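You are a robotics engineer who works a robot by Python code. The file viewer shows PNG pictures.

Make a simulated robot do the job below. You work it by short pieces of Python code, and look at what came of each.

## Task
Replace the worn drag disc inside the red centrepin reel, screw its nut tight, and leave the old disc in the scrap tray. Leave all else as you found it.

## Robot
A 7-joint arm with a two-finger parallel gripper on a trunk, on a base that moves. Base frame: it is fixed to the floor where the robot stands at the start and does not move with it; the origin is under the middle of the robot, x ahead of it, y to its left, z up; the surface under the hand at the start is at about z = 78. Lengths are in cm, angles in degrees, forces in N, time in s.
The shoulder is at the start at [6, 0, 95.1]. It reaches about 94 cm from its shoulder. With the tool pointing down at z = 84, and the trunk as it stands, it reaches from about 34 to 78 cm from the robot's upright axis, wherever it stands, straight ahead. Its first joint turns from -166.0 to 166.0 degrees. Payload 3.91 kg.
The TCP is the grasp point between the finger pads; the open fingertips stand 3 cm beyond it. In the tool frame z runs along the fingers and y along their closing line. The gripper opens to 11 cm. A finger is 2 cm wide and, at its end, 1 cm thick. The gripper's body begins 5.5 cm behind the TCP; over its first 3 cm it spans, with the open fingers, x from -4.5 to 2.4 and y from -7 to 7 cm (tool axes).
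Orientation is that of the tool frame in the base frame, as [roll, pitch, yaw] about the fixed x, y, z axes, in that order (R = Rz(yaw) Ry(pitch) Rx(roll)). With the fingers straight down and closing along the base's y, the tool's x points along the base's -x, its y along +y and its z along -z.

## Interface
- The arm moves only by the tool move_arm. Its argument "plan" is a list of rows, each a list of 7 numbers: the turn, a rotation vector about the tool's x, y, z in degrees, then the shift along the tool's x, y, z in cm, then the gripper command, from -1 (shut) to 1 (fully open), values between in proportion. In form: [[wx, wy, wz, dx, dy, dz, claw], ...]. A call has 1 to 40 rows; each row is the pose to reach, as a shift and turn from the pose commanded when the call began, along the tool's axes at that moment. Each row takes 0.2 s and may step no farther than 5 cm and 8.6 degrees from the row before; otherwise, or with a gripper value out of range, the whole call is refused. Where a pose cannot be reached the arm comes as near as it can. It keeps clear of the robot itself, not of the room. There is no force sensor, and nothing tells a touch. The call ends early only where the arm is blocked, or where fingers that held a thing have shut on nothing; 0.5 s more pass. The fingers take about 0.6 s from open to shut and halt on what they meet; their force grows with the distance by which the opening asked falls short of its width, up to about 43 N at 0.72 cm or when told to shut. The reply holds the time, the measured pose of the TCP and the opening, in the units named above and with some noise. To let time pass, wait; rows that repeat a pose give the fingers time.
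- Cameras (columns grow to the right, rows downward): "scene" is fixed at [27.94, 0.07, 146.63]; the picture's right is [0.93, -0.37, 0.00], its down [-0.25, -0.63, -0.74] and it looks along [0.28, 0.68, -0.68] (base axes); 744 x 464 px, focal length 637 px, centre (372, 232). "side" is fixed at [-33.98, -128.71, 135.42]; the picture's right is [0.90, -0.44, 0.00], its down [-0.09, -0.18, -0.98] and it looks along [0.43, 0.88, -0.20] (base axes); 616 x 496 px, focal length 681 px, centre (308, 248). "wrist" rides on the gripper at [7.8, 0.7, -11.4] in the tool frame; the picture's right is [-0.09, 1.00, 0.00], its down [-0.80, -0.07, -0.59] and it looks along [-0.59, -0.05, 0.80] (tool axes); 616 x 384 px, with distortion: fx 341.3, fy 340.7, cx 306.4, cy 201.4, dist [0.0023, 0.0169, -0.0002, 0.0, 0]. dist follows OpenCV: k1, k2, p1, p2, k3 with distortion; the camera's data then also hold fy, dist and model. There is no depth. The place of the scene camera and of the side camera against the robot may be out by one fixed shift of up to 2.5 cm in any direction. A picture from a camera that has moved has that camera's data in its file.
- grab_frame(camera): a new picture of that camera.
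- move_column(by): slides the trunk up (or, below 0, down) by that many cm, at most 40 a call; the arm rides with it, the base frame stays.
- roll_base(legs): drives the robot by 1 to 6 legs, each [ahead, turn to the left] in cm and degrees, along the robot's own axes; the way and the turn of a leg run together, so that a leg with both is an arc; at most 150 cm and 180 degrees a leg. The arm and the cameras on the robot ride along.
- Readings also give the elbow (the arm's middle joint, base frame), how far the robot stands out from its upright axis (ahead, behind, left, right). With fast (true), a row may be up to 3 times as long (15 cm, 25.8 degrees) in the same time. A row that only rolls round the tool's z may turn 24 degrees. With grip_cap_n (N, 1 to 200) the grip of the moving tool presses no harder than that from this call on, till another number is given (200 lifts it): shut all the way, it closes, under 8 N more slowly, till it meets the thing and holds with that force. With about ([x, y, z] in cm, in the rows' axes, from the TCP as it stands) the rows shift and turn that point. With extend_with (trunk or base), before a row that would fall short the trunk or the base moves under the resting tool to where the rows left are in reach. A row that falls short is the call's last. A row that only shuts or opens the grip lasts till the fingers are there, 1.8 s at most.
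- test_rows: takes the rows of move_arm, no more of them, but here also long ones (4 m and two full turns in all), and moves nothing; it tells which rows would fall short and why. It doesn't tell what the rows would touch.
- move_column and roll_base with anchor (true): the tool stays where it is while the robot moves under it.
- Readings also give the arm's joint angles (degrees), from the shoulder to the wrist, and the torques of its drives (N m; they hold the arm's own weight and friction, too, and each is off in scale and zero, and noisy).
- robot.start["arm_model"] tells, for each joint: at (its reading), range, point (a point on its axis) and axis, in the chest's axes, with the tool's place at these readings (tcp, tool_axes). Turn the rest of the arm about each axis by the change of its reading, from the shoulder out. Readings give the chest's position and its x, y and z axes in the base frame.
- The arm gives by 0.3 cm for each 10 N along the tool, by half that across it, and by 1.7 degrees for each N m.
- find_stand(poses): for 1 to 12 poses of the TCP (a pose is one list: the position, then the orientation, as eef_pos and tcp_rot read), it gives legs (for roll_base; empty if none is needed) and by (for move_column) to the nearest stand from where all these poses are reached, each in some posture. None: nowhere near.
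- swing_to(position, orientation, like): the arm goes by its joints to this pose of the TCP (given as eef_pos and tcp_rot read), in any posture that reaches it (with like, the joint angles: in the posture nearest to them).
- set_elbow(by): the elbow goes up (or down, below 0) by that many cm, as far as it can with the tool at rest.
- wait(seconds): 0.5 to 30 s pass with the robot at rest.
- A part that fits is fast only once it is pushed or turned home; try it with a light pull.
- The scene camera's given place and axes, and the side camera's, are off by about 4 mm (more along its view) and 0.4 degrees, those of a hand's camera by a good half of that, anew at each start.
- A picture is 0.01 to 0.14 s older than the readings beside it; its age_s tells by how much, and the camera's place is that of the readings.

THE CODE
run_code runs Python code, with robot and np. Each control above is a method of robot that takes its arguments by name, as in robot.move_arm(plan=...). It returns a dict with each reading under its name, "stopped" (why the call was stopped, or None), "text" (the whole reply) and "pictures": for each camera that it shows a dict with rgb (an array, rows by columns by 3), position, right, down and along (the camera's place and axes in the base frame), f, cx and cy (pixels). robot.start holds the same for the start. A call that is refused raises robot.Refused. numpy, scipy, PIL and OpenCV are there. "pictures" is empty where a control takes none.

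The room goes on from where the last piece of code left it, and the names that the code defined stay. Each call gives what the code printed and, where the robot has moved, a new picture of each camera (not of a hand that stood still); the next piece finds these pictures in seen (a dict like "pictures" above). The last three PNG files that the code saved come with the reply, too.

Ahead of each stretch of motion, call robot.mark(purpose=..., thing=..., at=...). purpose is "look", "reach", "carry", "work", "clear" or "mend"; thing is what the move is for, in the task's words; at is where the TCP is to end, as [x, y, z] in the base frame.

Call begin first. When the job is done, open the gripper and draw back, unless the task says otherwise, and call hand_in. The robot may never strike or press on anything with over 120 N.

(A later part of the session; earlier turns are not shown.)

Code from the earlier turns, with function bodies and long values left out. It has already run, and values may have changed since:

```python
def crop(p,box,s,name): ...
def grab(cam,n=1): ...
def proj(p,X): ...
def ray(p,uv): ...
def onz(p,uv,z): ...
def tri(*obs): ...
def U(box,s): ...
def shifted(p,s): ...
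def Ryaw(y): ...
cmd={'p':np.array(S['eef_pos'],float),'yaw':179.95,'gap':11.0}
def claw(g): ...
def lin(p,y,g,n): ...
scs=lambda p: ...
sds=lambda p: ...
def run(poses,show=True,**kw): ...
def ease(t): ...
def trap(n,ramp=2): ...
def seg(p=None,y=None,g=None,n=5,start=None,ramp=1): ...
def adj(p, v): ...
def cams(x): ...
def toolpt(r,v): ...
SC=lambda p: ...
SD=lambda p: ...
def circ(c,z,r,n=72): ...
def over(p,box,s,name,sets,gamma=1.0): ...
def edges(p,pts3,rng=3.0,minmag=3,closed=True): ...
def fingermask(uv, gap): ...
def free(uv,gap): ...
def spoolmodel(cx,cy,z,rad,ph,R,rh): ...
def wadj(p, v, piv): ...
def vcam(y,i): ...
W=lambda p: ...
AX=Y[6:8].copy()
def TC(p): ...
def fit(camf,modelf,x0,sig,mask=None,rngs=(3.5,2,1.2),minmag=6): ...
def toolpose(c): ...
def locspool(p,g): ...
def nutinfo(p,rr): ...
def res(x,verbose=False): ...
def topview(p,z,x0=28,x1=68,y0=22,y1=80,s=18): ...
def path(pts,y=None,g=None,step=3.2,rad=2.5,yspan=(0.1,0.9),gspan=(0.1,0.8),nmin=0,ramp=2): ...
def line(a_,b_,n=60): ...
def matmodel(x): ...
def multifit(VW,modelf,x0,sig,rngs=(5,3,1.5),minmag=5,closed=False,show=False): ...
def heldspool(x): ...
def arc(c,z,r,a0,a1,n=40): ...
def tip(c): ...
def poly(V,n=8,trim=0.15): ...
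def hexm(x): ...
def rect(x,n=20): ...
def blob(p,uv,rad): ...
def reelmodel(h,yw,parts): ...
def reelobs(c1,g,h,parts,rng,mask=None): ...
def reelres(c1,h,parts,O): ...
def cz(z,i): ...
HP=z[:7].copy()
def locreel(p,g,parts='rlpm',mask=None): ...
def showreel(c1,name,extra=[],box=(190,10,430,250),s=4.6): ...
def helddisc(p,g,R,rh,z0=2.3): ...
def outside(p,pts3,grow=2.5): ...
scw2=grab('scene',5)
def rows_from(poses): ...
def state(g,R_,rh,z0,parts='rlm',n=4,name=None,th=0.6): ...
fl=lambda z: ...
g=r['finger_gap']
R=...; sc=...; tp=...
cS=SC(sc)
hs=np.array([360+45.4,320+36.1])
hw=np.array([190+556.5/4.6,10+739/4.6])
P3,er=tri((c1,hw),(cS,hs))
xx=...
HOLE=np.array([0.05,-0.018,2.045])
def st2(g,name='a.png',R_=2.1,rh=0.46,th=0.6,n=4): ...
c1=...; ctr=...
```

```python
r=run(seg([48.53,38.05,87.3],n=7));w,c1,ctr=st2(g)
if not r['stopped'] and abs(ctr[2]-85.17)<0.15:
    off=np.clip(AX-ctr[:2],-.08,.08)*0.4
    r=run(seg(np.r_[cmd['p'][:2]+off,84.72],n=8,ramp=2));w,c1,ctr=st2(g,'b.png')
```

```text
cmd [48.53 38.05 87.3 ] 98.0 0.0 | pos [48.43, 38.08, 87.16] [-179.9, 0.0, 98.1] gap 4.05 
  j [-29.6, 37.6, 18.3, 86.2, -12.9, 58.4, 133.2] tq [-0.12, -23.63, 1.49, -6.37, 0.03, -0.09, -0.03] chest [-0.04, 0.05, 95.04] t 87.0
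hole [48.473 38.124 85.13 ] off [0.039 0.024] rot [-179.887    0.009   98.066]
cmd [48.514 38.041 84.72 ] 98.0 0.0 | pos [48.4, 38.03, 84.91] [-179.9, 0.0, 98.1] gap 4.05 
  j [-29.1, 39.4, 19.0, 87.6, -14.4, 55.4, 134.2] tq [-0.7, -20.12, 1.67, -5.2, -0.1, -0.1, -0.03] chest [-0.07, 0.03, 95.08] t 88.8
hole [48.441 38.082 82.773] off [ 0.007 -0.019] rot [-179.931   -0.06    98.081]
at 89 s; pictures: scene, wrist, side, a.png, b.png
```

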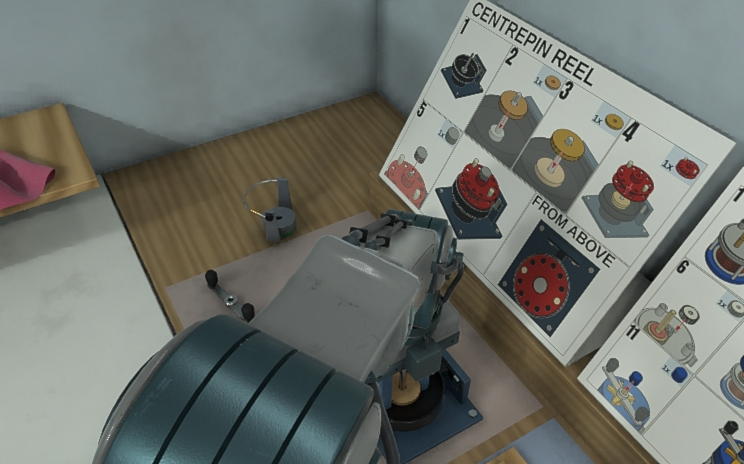

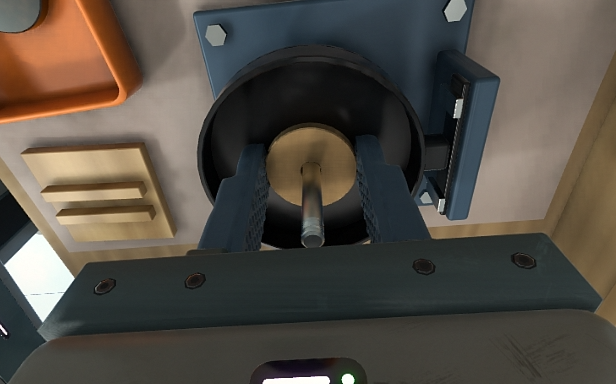

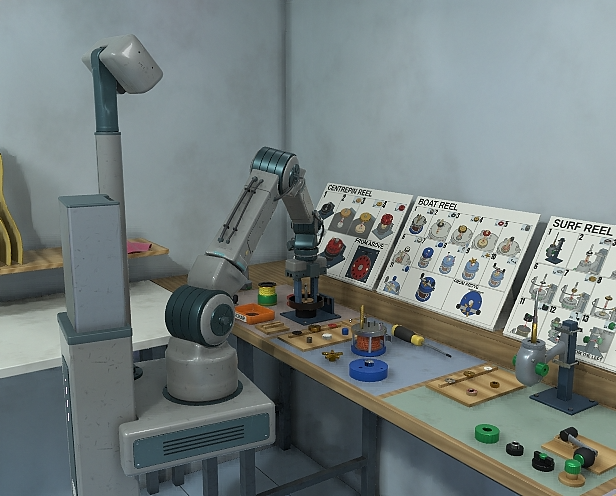

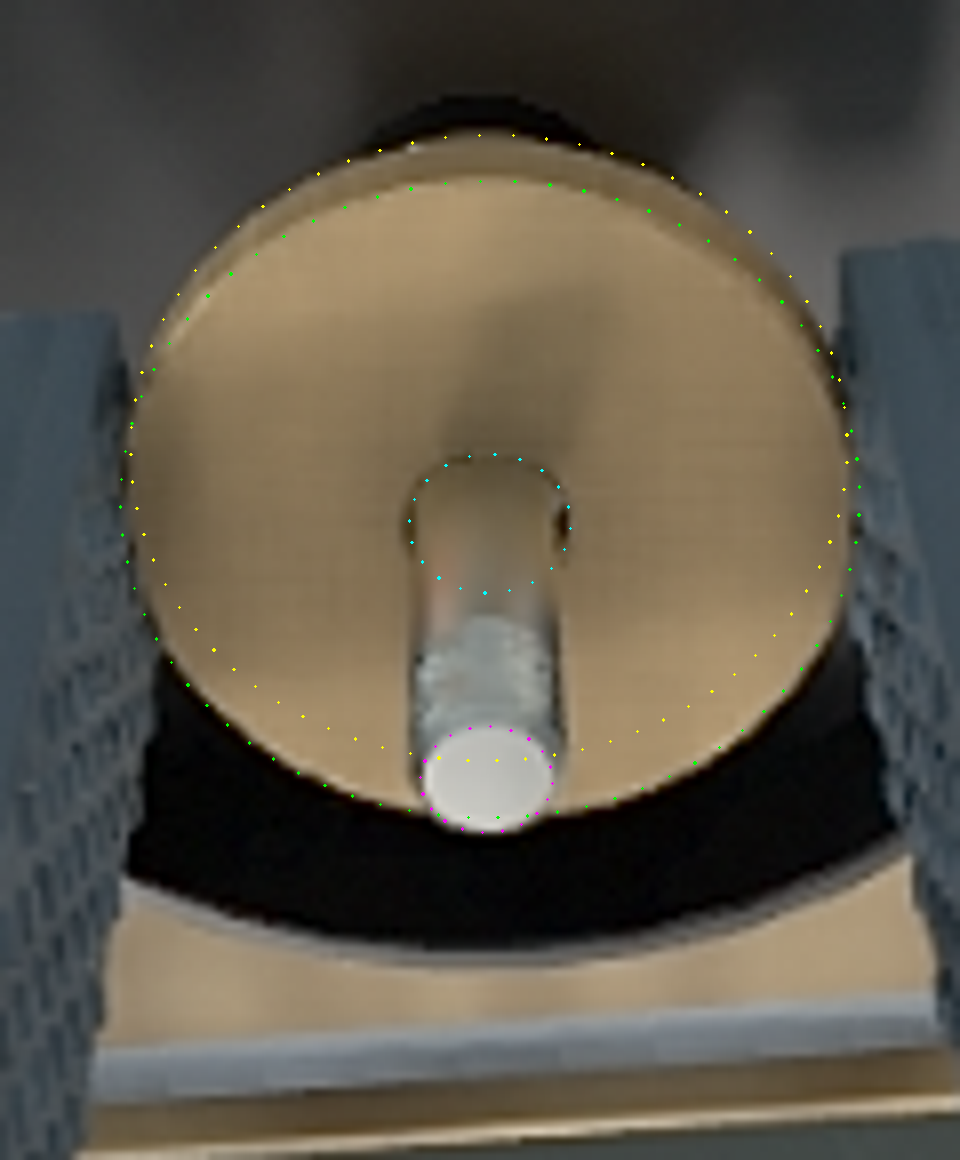

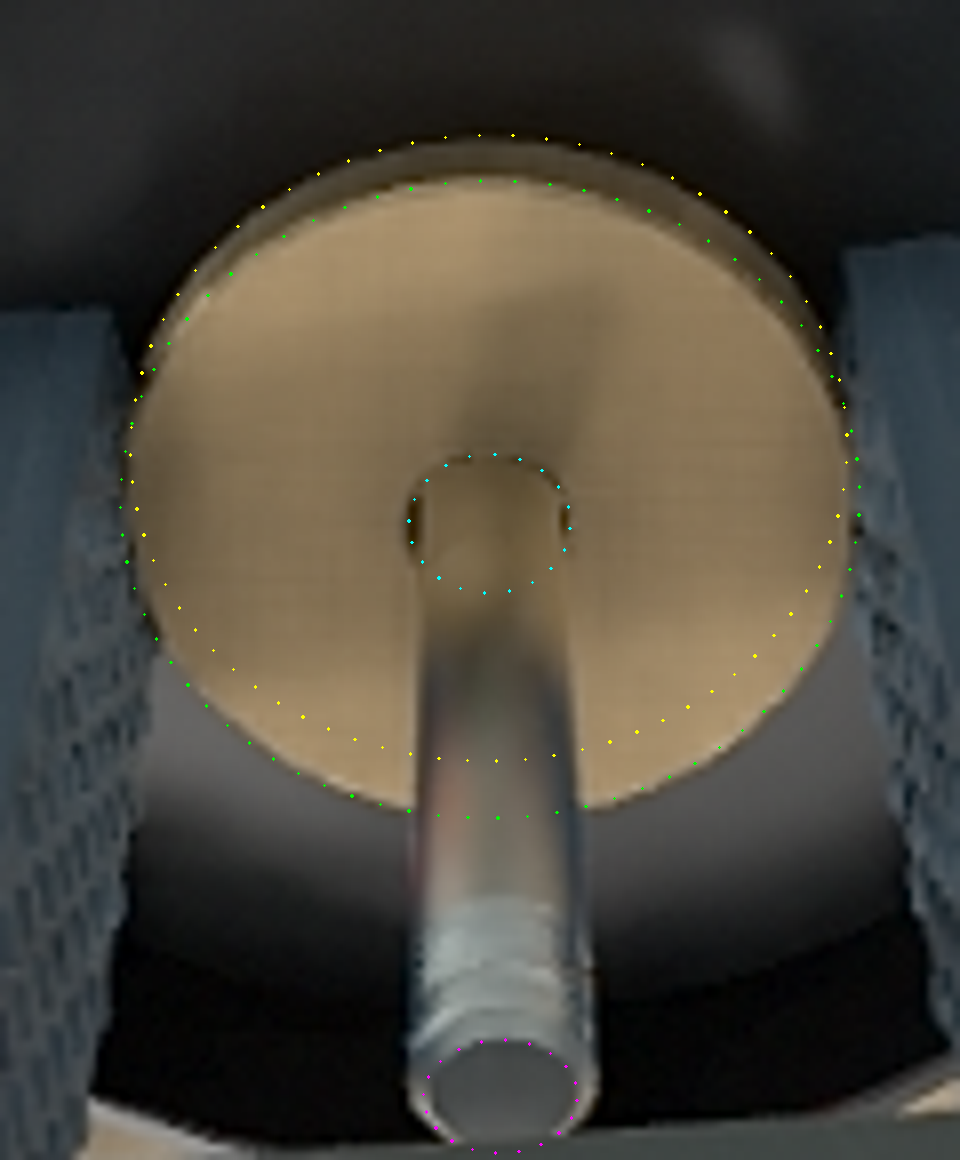

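```python
robot.mark(purpose='clear',thing='new drag disc',at=[*AX,84.9])
r=run([(cmd['p']+[0,0,0.2],98,5.3)]);w=grab('wrist',4);c1=locreel(w,5.3,'rlm');print(tip(c1))
print('disc',multifit([(c1,5.3)],lambda x:[circ(AX,x[0],x[1])],[82.72,2.09],[.3,.1],rngs=(2,1.2),closed=True));showreel(c1,'a.png',[circ(AX,82.7,2.09)])
robot.mark(purpose='reach',thing='brass wheel above the drag disc',at=[53.2,51.0,83.6])
WP2=np.array([53.28,50.9])
ps=path([[*cmd['p'][:2],92.8],[*WP2,92.5],[*WP2,84.6]],98,5.7,rad=[2.0,4.5],gspan=(0.4,0.7))+[(np.r_[WP2,84.0],98,5.7),(np.r_[WP2,83.7],98,5.7)]
r=run(ps);w=grab('wrist',4);x,m=helddisc(w,5.7,HP[6],0.5,1.97);print(x)
over(TC(w),(190,10,430,250),4.6,'b.png',[np.concatenate(m)],0.7);sc=grab('scene',5);over(SC(sc),(360,345,450,435),10,'c.png',[circ(AX,82.7,2.1)],0.7)
```

```text
cmd [48.514 38.041 84.92 ] 98.0 5.3 | pos [48.4, 38.04, 84.9] [-179.8, 0.1, 98.1] gap 5.27 
  j [-29.2, 39.4, 19.0, 87.6, -14.4, 55.5, 134.3] tq [-0.16, -23.34, 1.14, -6.06, -0.01, -0.09, 0.01] chest [-0.05, 0.04, 95.06] t 89.5
[48.463 38.045 81.829]
disc [82.758  2.087]
cmd [53.28 50.9  83.7 ] 98.0 5.7 | pos [53.29, 50.82, 83.74] [-179.8, 0.0, 98.1] gap 5.58 
  j [-40.2, 61.3, 18.2, 46.5, -16.5, 74.1, 135.7] tq [-0.4, -30.64, 1.29, -6.44, 0.04, -0.06, 0.04] chest [-0.05, 0.05, 95.08] t 92.4
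[ 0.107 -0.115  1.922 -0.097 -0.166  0.495]
at 92 s; pictures: scene, wrist, side, a.png, b.png, c.png
```

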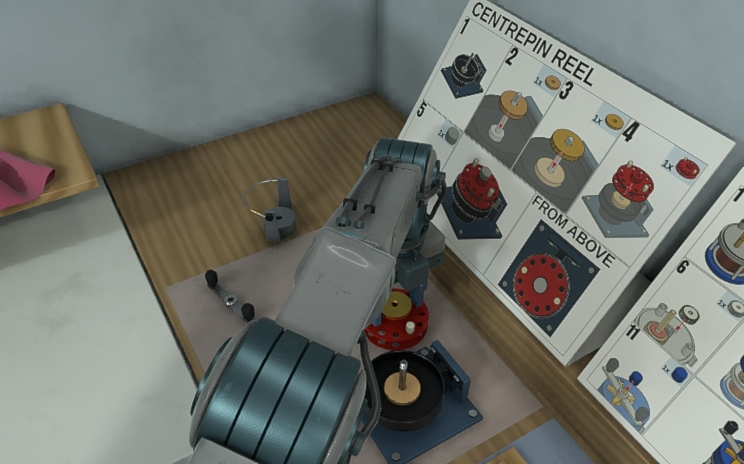

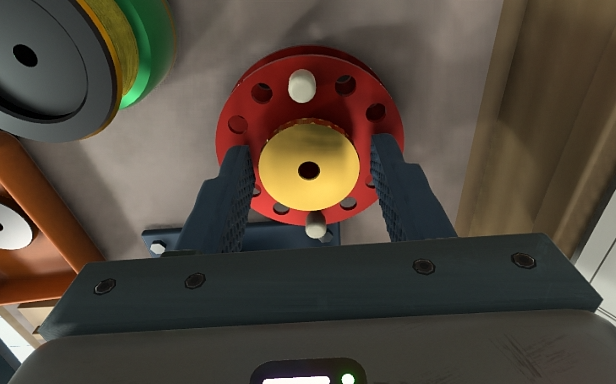

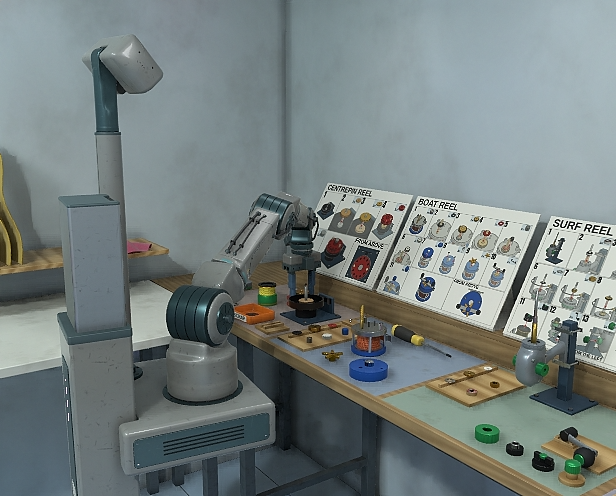

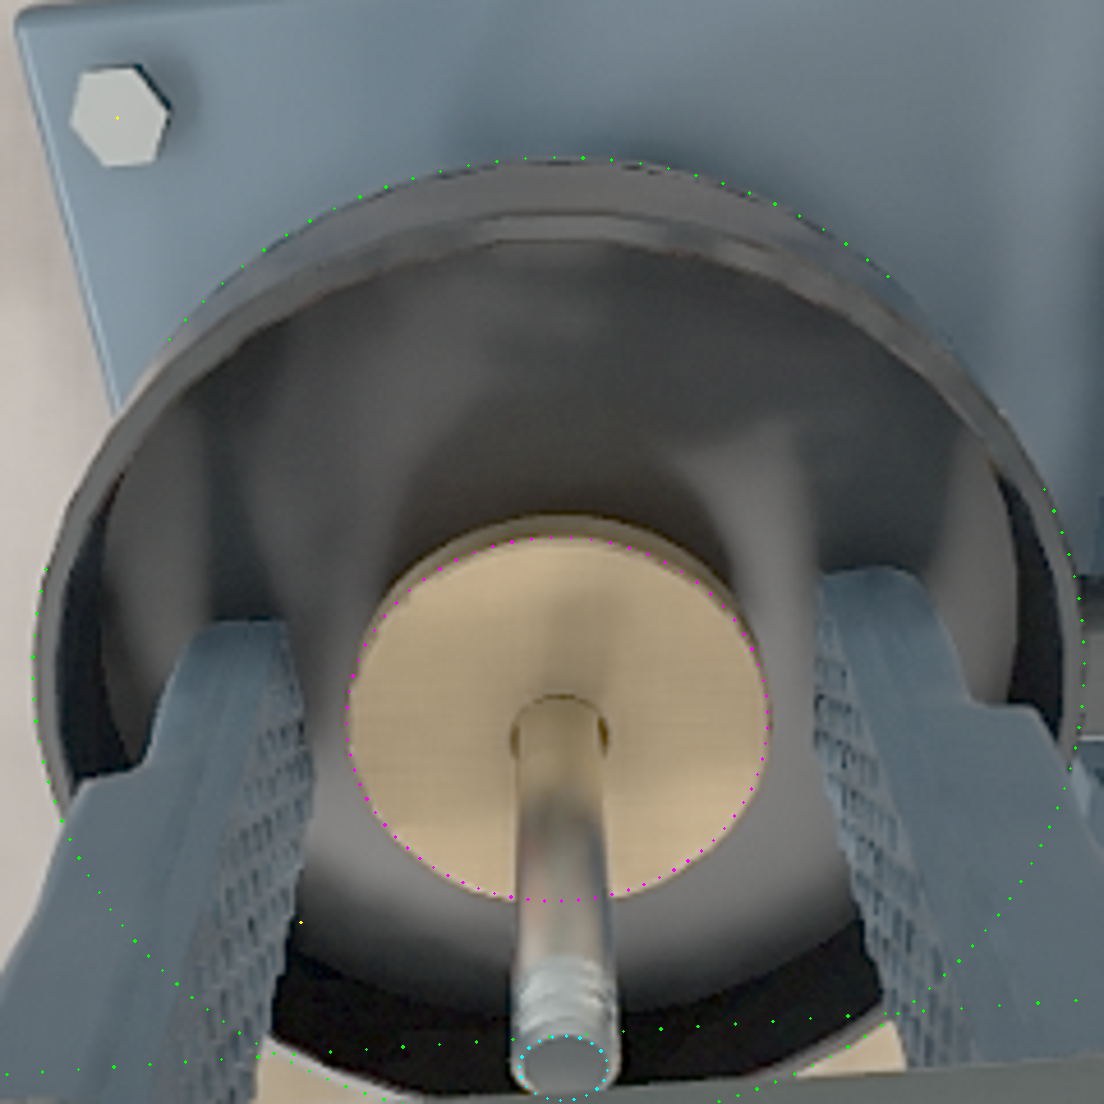

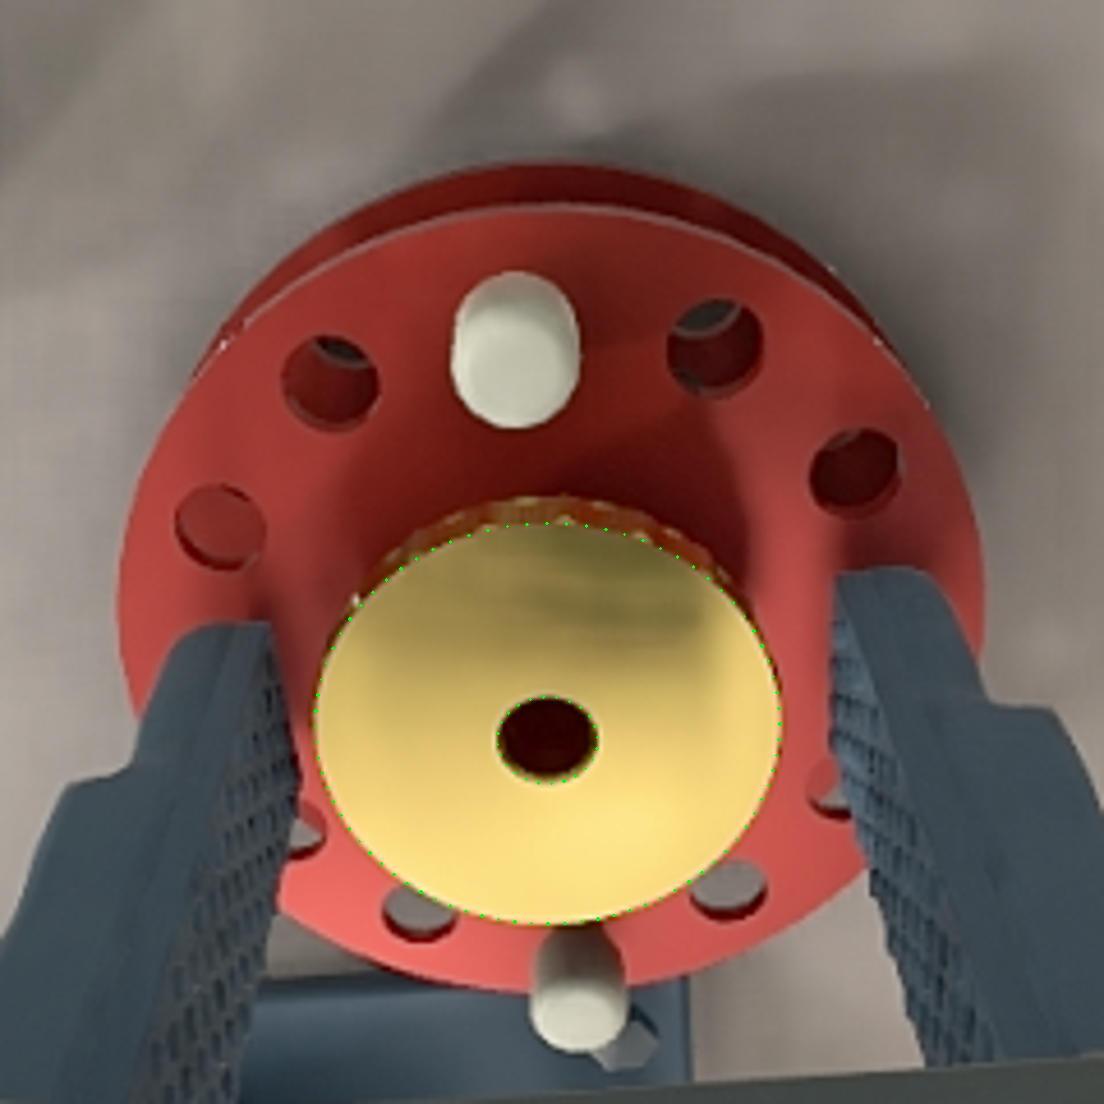

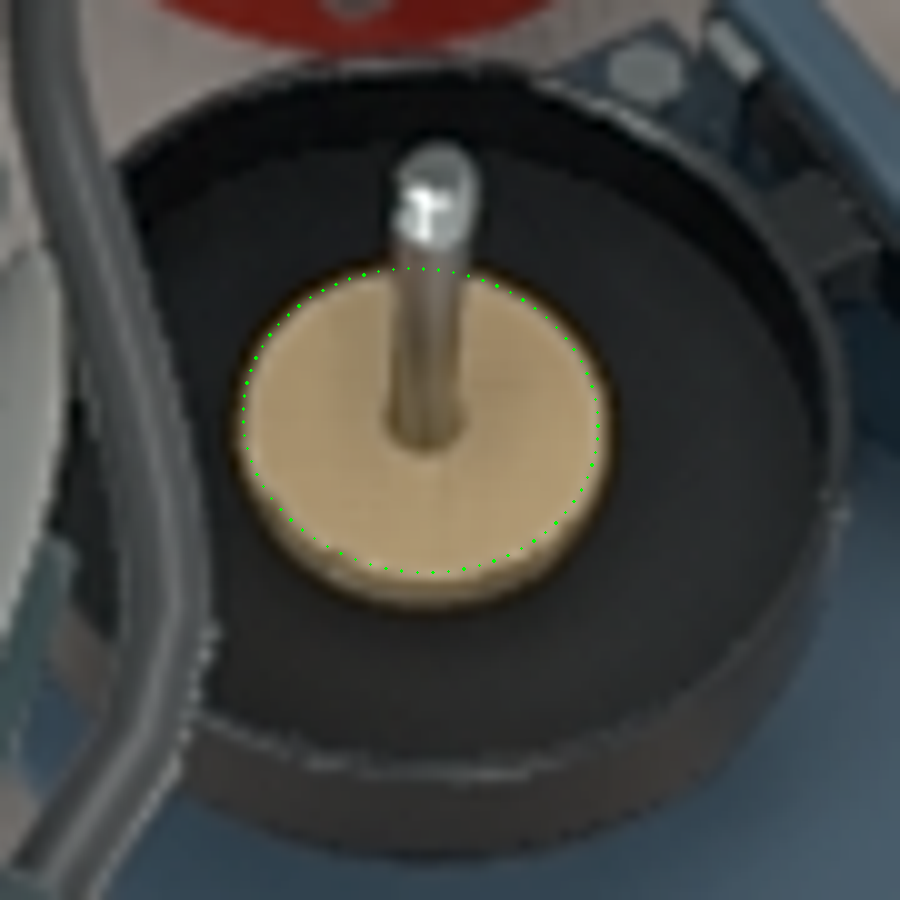

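```python
p=cmd['p']+Ryaw(98).apply([x[0]*0.7,x[1]*0.7,0])
r=run([(p,98,0)]);g=r['finger_gap'];w=grab('wrist',4);xh,m=helddisc(w,g,HP[6],0.5,1.95);print(xh)
if 4.1<g<4.65:
    robot.mark(purpose='carry',thing='brass wheel above the drag disc',at=[*AX,90.55])
    T=np.array([48.485,38.10,0])-Ryaw(98).apply([xh[0],xh[1],0])
    ps=path([[*p[:2],92.5],[*T[:2],93.0],[*T[:2],91.3]],98,rad=[4.5,1.0])+[(np.r_[T[:2],90.9],98,0),(np.r_[T[:2],90.65],98,0)]
    r=run(ps);w,c1,xh,ctr=state(g,HP[6],0.5,1.95,n=5)
    HOLE=xh[:3].copy();w,c1,ctr=st2(g,'a.png',HP[6],0.5)
    sc=grab('scene',5);over(SC(sc),(385,335,430,380),20,'c.png',[circ(ctr,ctr[2],HP[6]),circ(ctr,ctr[2],.5,20)],0.8)
```

```text
cmd [53.19  50.963 83.7  ] 98.0 0.0 | pos [53.2, 50.89, 83.66] [-179.8, 0.1, 98.1] gap 4.32 
  j [-40.3, 61.2, 18.2, 46.7, -16.4, 74.0, 135.8] tq [-0.94, -29.68, 1.46, -6.89, -0.02, -0.01, -0.05] chest [-0.05, 0.05, 95.08] t 93.3
[ 0.046 -0.016  1.892 -0.262 -0.084  0.492]
cmd [48.507 38.056 90.65 ] 98.0 0.0 | pos [48.34, 38.08, 90.55] [-179.8, 0.1, 98.1] gap 4.32 
  j [-28.6, 35.4, 20.1, 84.2, -12.9, 62.7, 133.1] tq [-0.01, -23.41, 1.02, -6.78, -0.01, -0.06, -0.04] chest [-0.04, 0.05, 95.09] t 95.8
tip [48.424 38.055 87.655] held [ 0.049 -0.015  1.891 -0.191 -0.037  0.495] centre [48.405 38.1   88.764] rot [-179.846   -0.055   98.063]
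hole [48.409 38.098 88.773] off [-0.025 -0.002] rot [-179.84   -0.07   98.06]
at 96 s; pictures: scene, wrist, side, a.png, c.png
```

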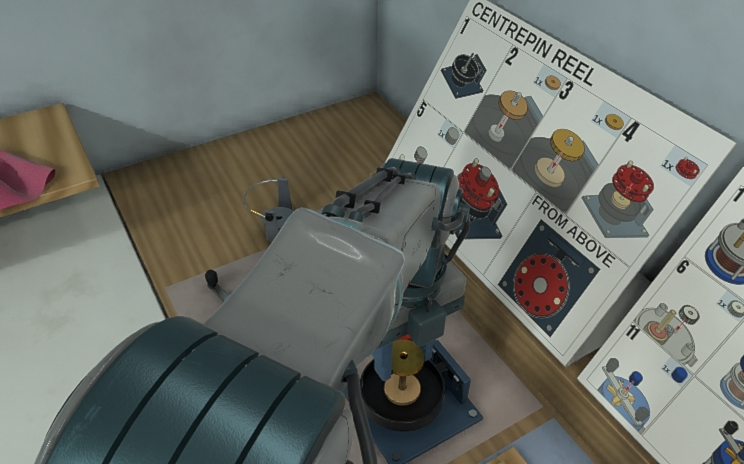

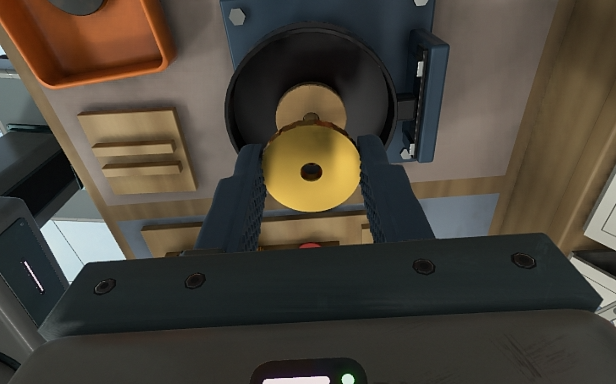

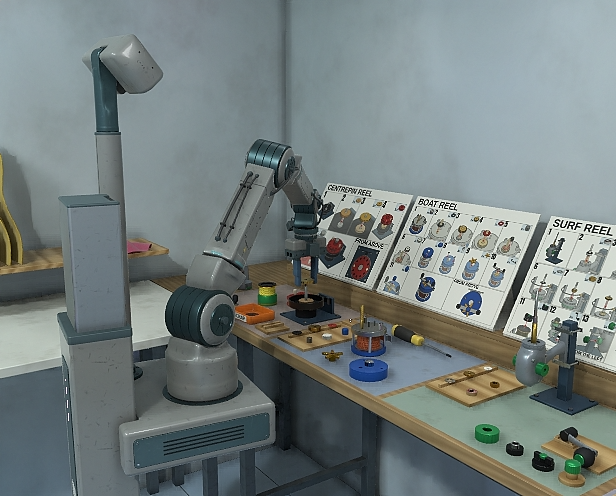

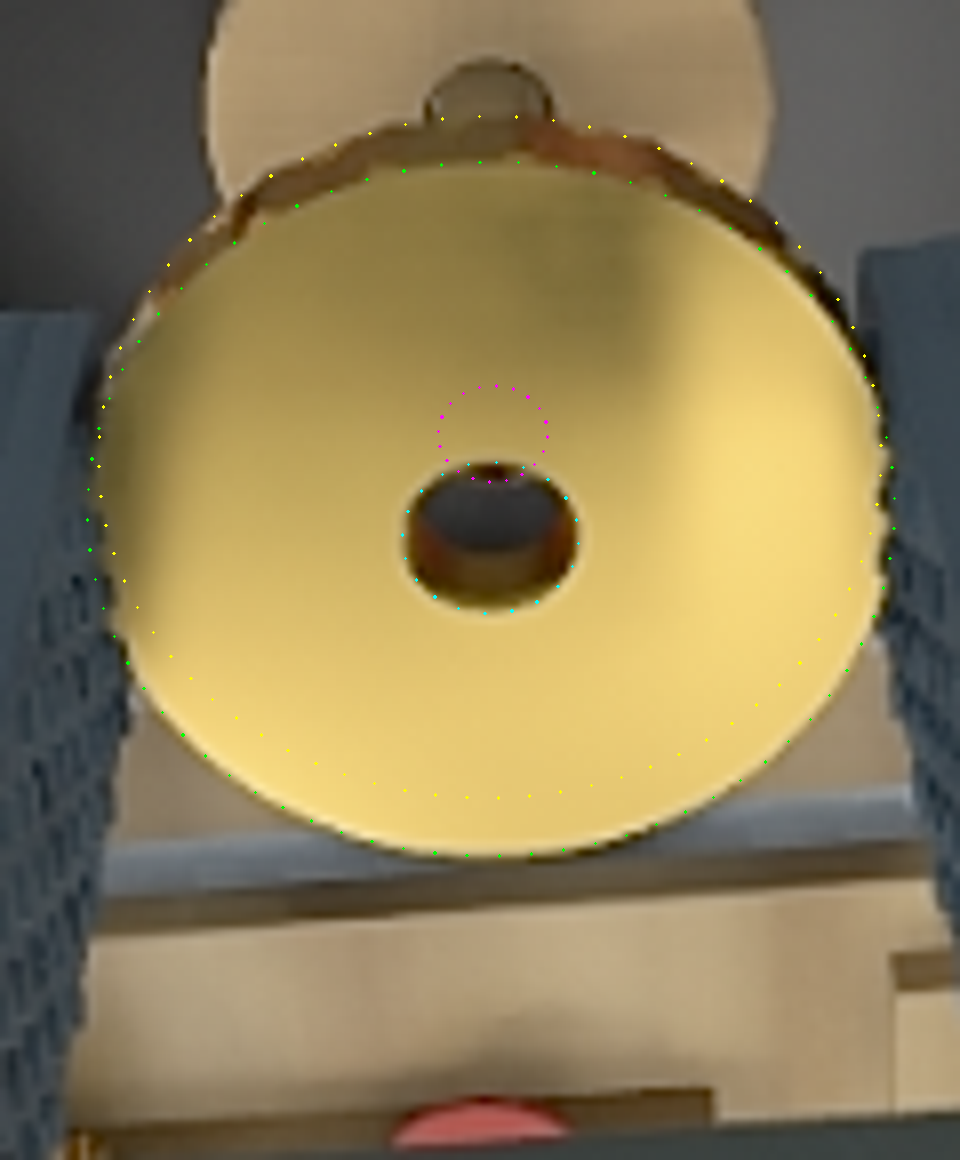

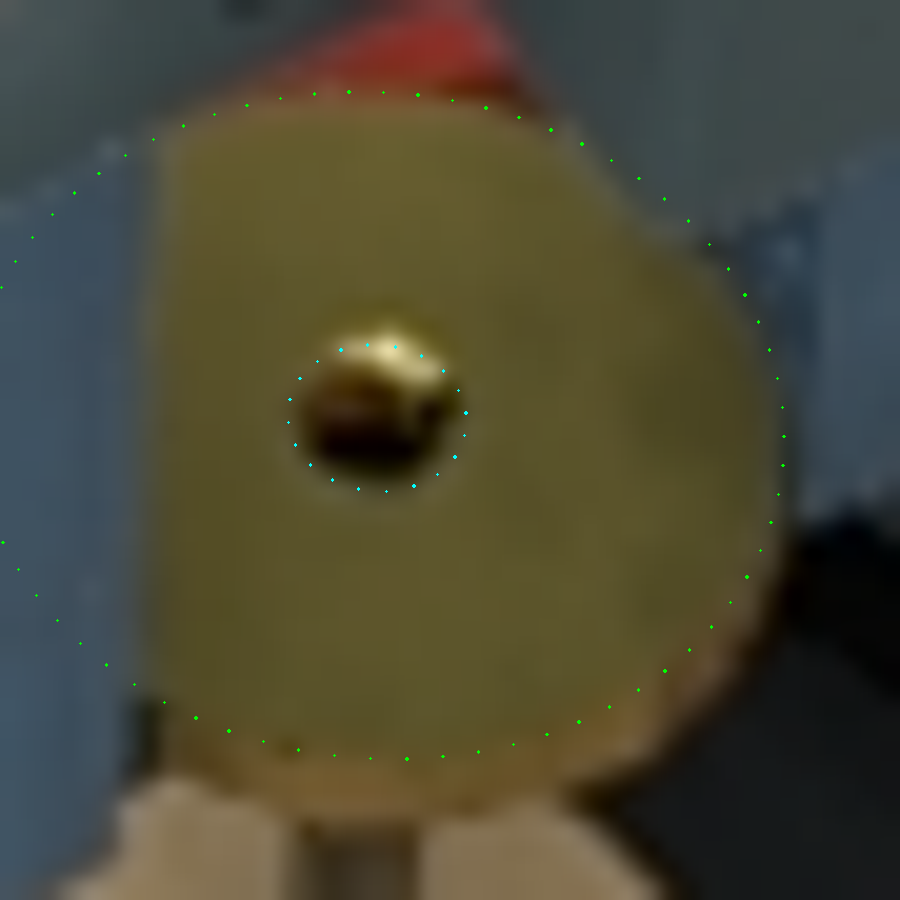

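```python
robot.mark(purpose='carry',thing='brass wheel above the drag disc',at=[*AX,85.2])
r=run(seg([48.52,38.056,89.55],n=4));w,c1,ctr=st2(g,'a.png',HP[6],0.5)
if not r['stopped'] and ctr[2]<87.78:
    off=np.clip(AX-ctr[:2],-.08,.08)*0.4
    r=run(seg(np.r_[cmd['p'][:2]+off,85.08],n=12,ramp=2));w,c1,ctr=st2(g,'b.png',HP[6],0.5)
```

```text
cmd [48.52  38.056 89.55 ] 98.0 0.0 | pos [48.45, 38.07, 89.45] [-179.8, 0.1, 98.1] gap 4.32 
  j [-28.7, 36.1, 19.8, 85.0, -13.1, 61.1, 133.2] tq [0.71, -24.79, 1.45, -6.58, 0.08, 0.05, -0.01] chest [-0.04, 0.05, 95.09] t 97.1
hole [48.418 38.093 87.566] off [-0.016 -0.008] rot [-179.887   -0.021   98.066]
cmd [48.526 38.059 85.08 ] 98.0 0.0 | pos [48.6, 38.14, 85.33] [-179.8, 0.1, 98.1] gap 4.32 
  j [-29.5, 39.2, 18.5, 87.2, -13.9, 56.0, 133.8] tq [-0.78, -21.41, 1.14, -5.37, 0.07, -0.27, -0.02] chest [-0.06, 0.03, 95.1] t 99.7
hole [48.495 38.148 83.35 ] off [0.06  0.047] rot [-179.841    0.025   98.109]
at 100 s; pictures: scene, wrist, side, a.png, b.png
```

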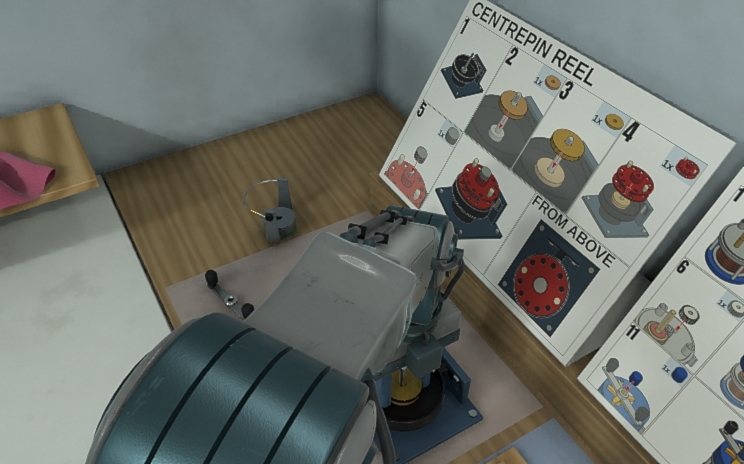

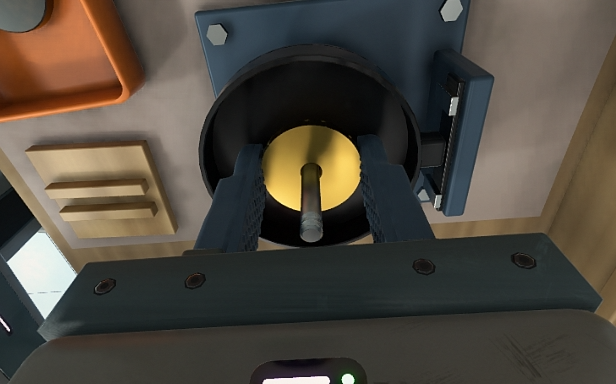

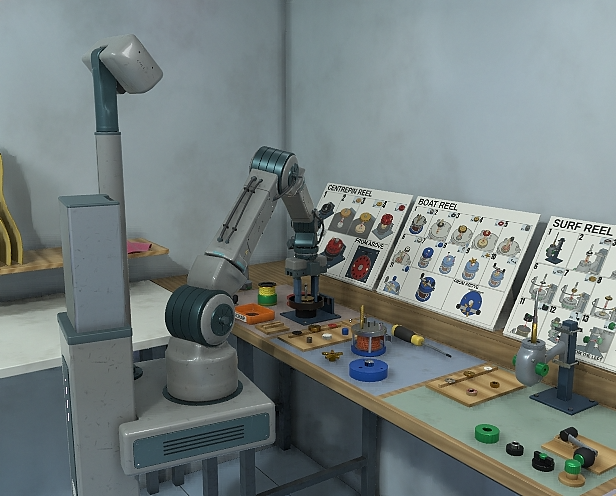

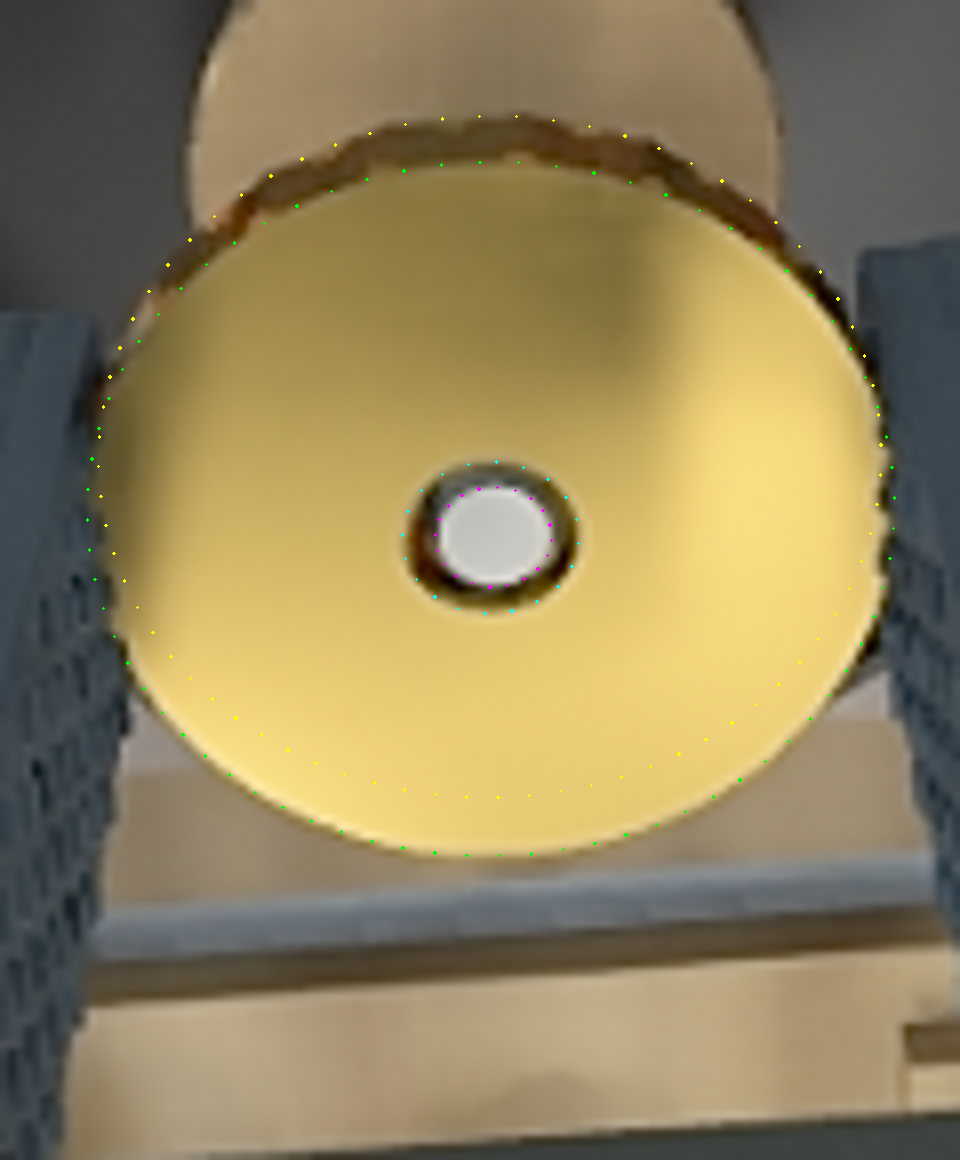

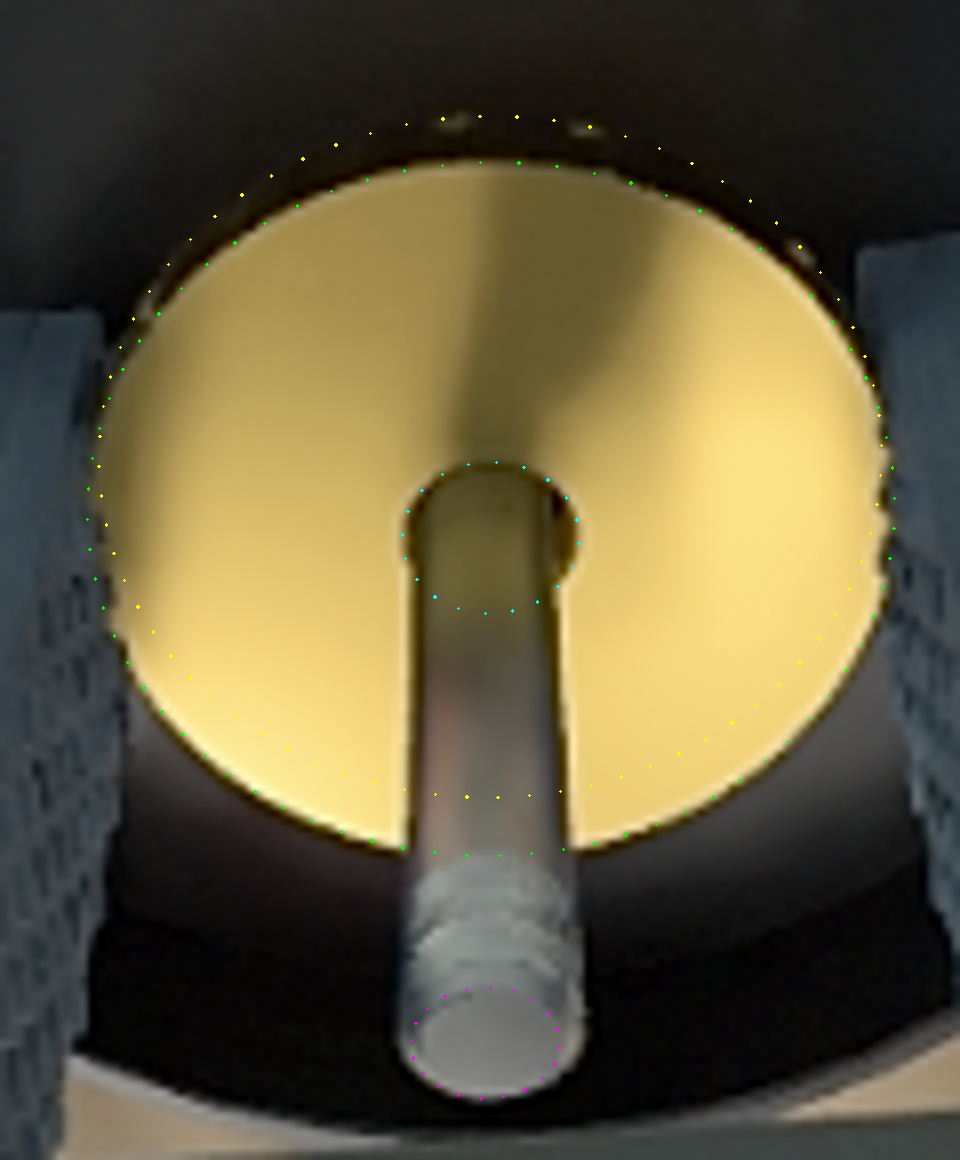

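```python
robot.mark(purpose='clear',thing='brass wheel above the drag disc',at=[*AX,85.3])
r=run([(cmd['p']+[0,0,0.2],98,5.6)]);w=grab('wrist',4);c1=locreel(w,5.6,'rlpm');print(tip(c1))
print('wheel',multifit([(c1,5.6)],lambda x:[circ(x[:2],x[2],HP[6])],[*AX,83.33],[.1,.1,.3],rngs=(2,1.2),closed=True))
robot.mark(purpose='reach',thing='spool of the red centrepin reel',at=[53.24,50.88,83.15])
SP2=np.array([53.25,50.9])
ps=path([[*cmd['p'][:2],92.8],[*SP2,92.5],[*SP2,84.2]],98,4.0,rad=[2.0,4.5],gspan=(0.4,0.75))+[(np.r_[SP2,83.5],98,4.0),(np.r_[SP2,83.18],98,4.0)]
r=run(ps);w=grab('wrist',4);t=TC(w);xs=fit(lambda x:t,heldspool,[0,0,3.25,0,0,-97.7],[.3,.3,.3,1,1,2],lambda uv:free(uv,4.0));print(xs)
over(t,(190,10,430,250),4.6,'b.png',[np.concatenate(heldspool(xs))],0.7);sc=grab('scene',5);over(SC(sc),(360,345,450,435),10,'c.png',[circ(AX,83.3,2.29)],0.7)
for s_ in (sc,scw2): print('wheel scene',multifit([(SC(s_),None)],lambda x:[arc(x[:2],x[2],x[3],140,380,60)],[*AX,83.3,2.29],[.1,.1,.001,.1],rngs=(2,1.2)))
```

```text
cmd [48.526 38.059 85.28 ] 98.0 5.6 | pos [48.6, 38.16, 85.3] [-179.8, 0.1, 98.1] gap 5.61 
  j [-29.5, 39.2, 18.4, 87.2, -13.8, 56.0, 133.8] tq [0.14, -24.55, 1.69, -6.32, 0.03, -0.04, 0.07] chest [-0.05, 0.04, 95.08] t 100.3
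[48.497 38.112 82.174]
wheel [48.483 38.139 83.339]
cmd [53.25 50.9  83.18] 98.0 4.0 | pos [53.09, 50.98, 83.19] [180.0, -0.1, 98.1] gap 4.12 
  j [-40.8, 60.9, 16.5, 47.7, -15.0, 72.8, 135.3] tq [0.27, -30.34, 1.24, -6.18, 0.14, 0.01, -0.06] chest [-0.04, 0.06, 95.07] t 103.3
[ -0.093   0.089   3.318   0.092  -0.197 -97.739]
wheel scene [48.496 38.137 83.3    2.313]
wheel scene [48.442 38.099 83.3    2.32 ]
at 103 s; pictures: scene, wrist, side, b.png, c.png
```

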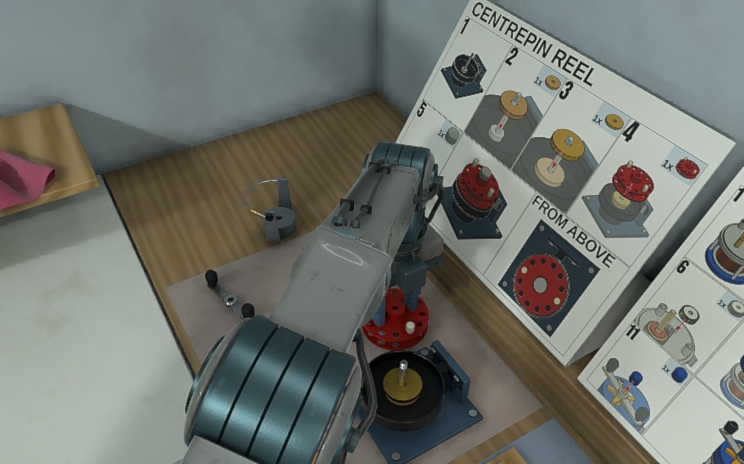

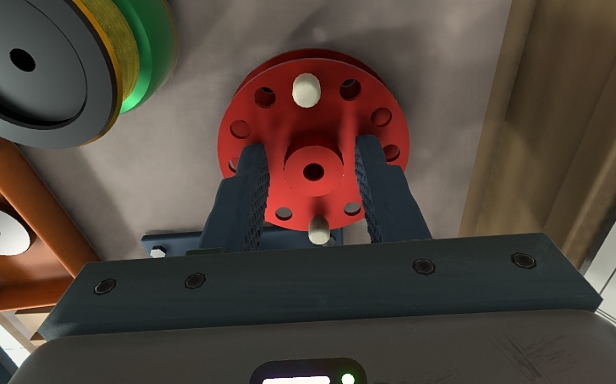

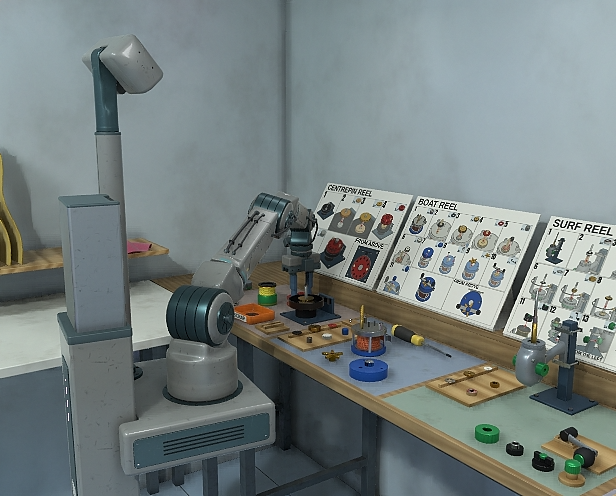

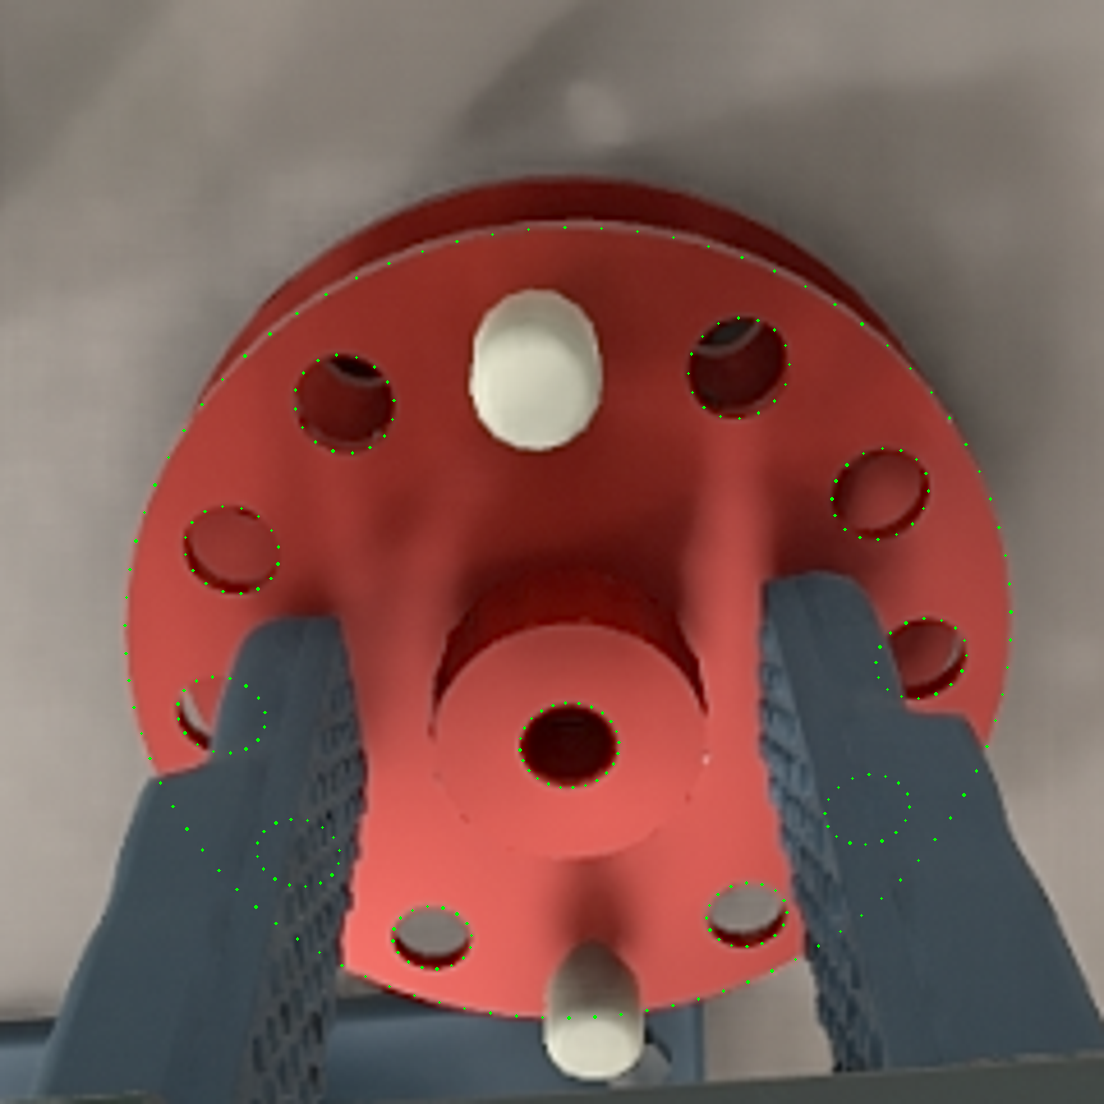

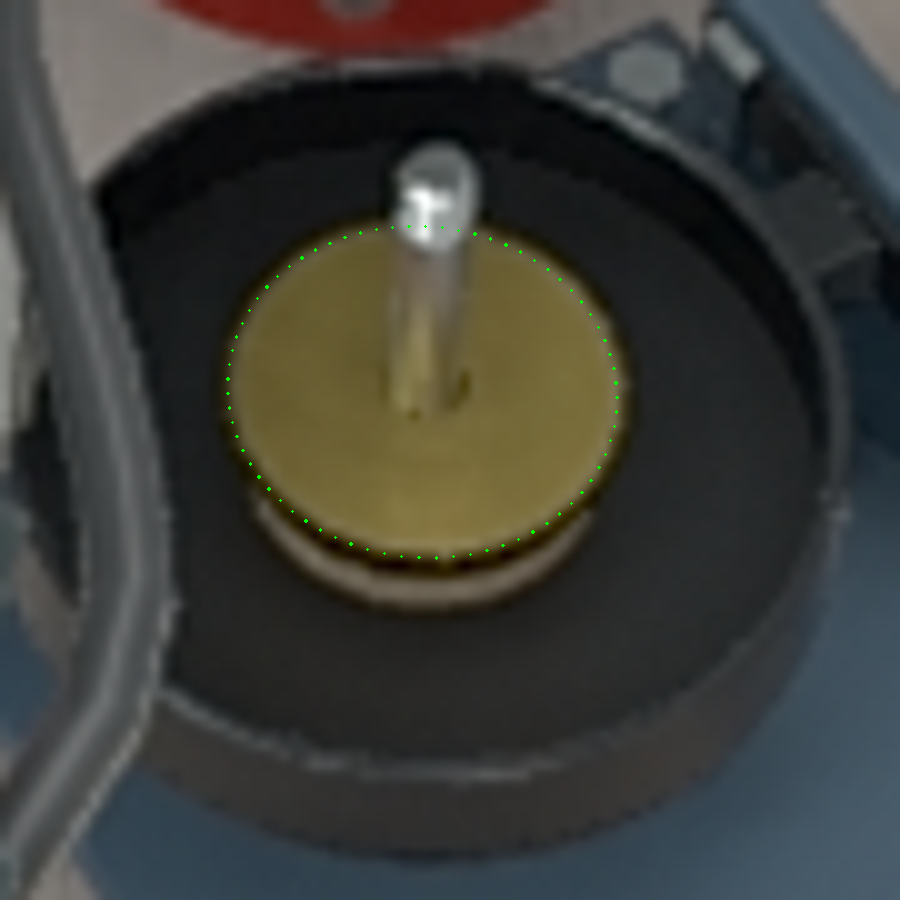

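```python
def stsp(g,name='a.png',n=4):
    global xs
    w=grab('wrist',n);t=TC(w);xs=fit(lambda x:t,heldspool,[0,0,3.3,0,0,-97.7],[.3,.3,.3,1,1,2],lambda uv:free(uv,g));m=heldspool(xs)
    c1=locreel(w,g,'rlm',outside(w,np.r_[m[0],m[0]+[0,0,2.25]]));tp,R=toolpose(c1)
    ctr=tp+R.apply(xs[:3]+[0,0,2.22]);print('spool',xs,'\n bottom',ctr,'off',ctr[:2]-AX,'rot',R.as_euler('xyz',degrees=True),'raw tip',tip(W(w)))
    showreel(c1,name,[tp+R.apply(np.concatenate(m))],box=(190,0,430,250),s=4.4)
    return w,c1,ctr
p=cmd['p']+Ryaw(98).apply([xs[0]*0.8,xs[1]*0.8,0.05])
r=run([(p,98,0)]);g=r['finger_gap'];w=grab('wrist',4);t=TC(w);xs=fit(lambda x:t,heldspool,[0,0,3.25,0,0,-97.7],[.3,.3,.3,1,1,2],lambda uv:free(uv,g));print(xs)
if 2.4<g<2.8:
    robot.mark(purpose='carry',thing='spool of the red centrepin reel',at=[*AX,93.6])
    T=np.array([48.495,38.10,0])-Ryaw(98).apply([xs[0],xs[1],0])
    ps=path([[*p[:2],95.3],[*T[:2],95.6],[*T[:2],94.3]],98,rad=[4.5,0.8])+[(np.r_[T[:2],93.9],98,0),(np.r_[T[:2],93.65],98,0)]
    r=run(ps);w,c1,ctr=stsp(g)
    sc=grab('scene',5);cS=SC(sc)
    print('scene',multifit([(cS,None)],lambda x:[arc(x[:2],x[2]+2.22,x[3],150,380,60)],[*ctr,4.64],[.2,.2,.001,.1],rngs=(2,1.2)))
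    over(cS,(350,310,460,420),9,'c.png',[circ(ctr,ctr[2]+2.22,4.64),circ(ctr,ctr[2]+3.42,.5,20)],0.8)
```

```text
cmd [53.331 50.836 83.13 ] 98.0 0.0 | pos [53.26, 50.84, 83.23] [179.8, -0.2, 98.2] gap 2.61 
  j [-40.8, 61.0, 16.5, 47.5, -15.0, 72.9, 135.2] tq [0.71, -29.59, 1.01, -6.62, -0.09, 0.07, -0.07] chest [-0.05, 0.05, 95.07] t 103.9
[ -0.093  -0.019   3.333   0.204  -0.2   -97.776]
cmd [48.5   38.195 93.65 ] 98.0 0.0 | pos [48.39, 38.21, 93.6] [179.9, -0.2, 98.2] gap 2.61 
  j [-29.2, 33.5, 19.4, 82.0, -11.4, 66.3, 132.1] tq [-0.67, -23.89, 1.17, -6.64, -0.04, -0.07, 0.05] chest [-0.04, 0.06, 95.03] t 106.6
spool [ -0.09   -0.018   3.327   0.151  -0.236 -97.743] 
 bottom [48.355 38.093 88.162] off [-0.08  -0.007] rot [179.941  -0.152  98.155] raw tip [48.319 38.297 90.749]
scene [48.285 37.932 88.162  4.664]
at 107 s; pictures: scene, wrist, side, a.png, c.png
```

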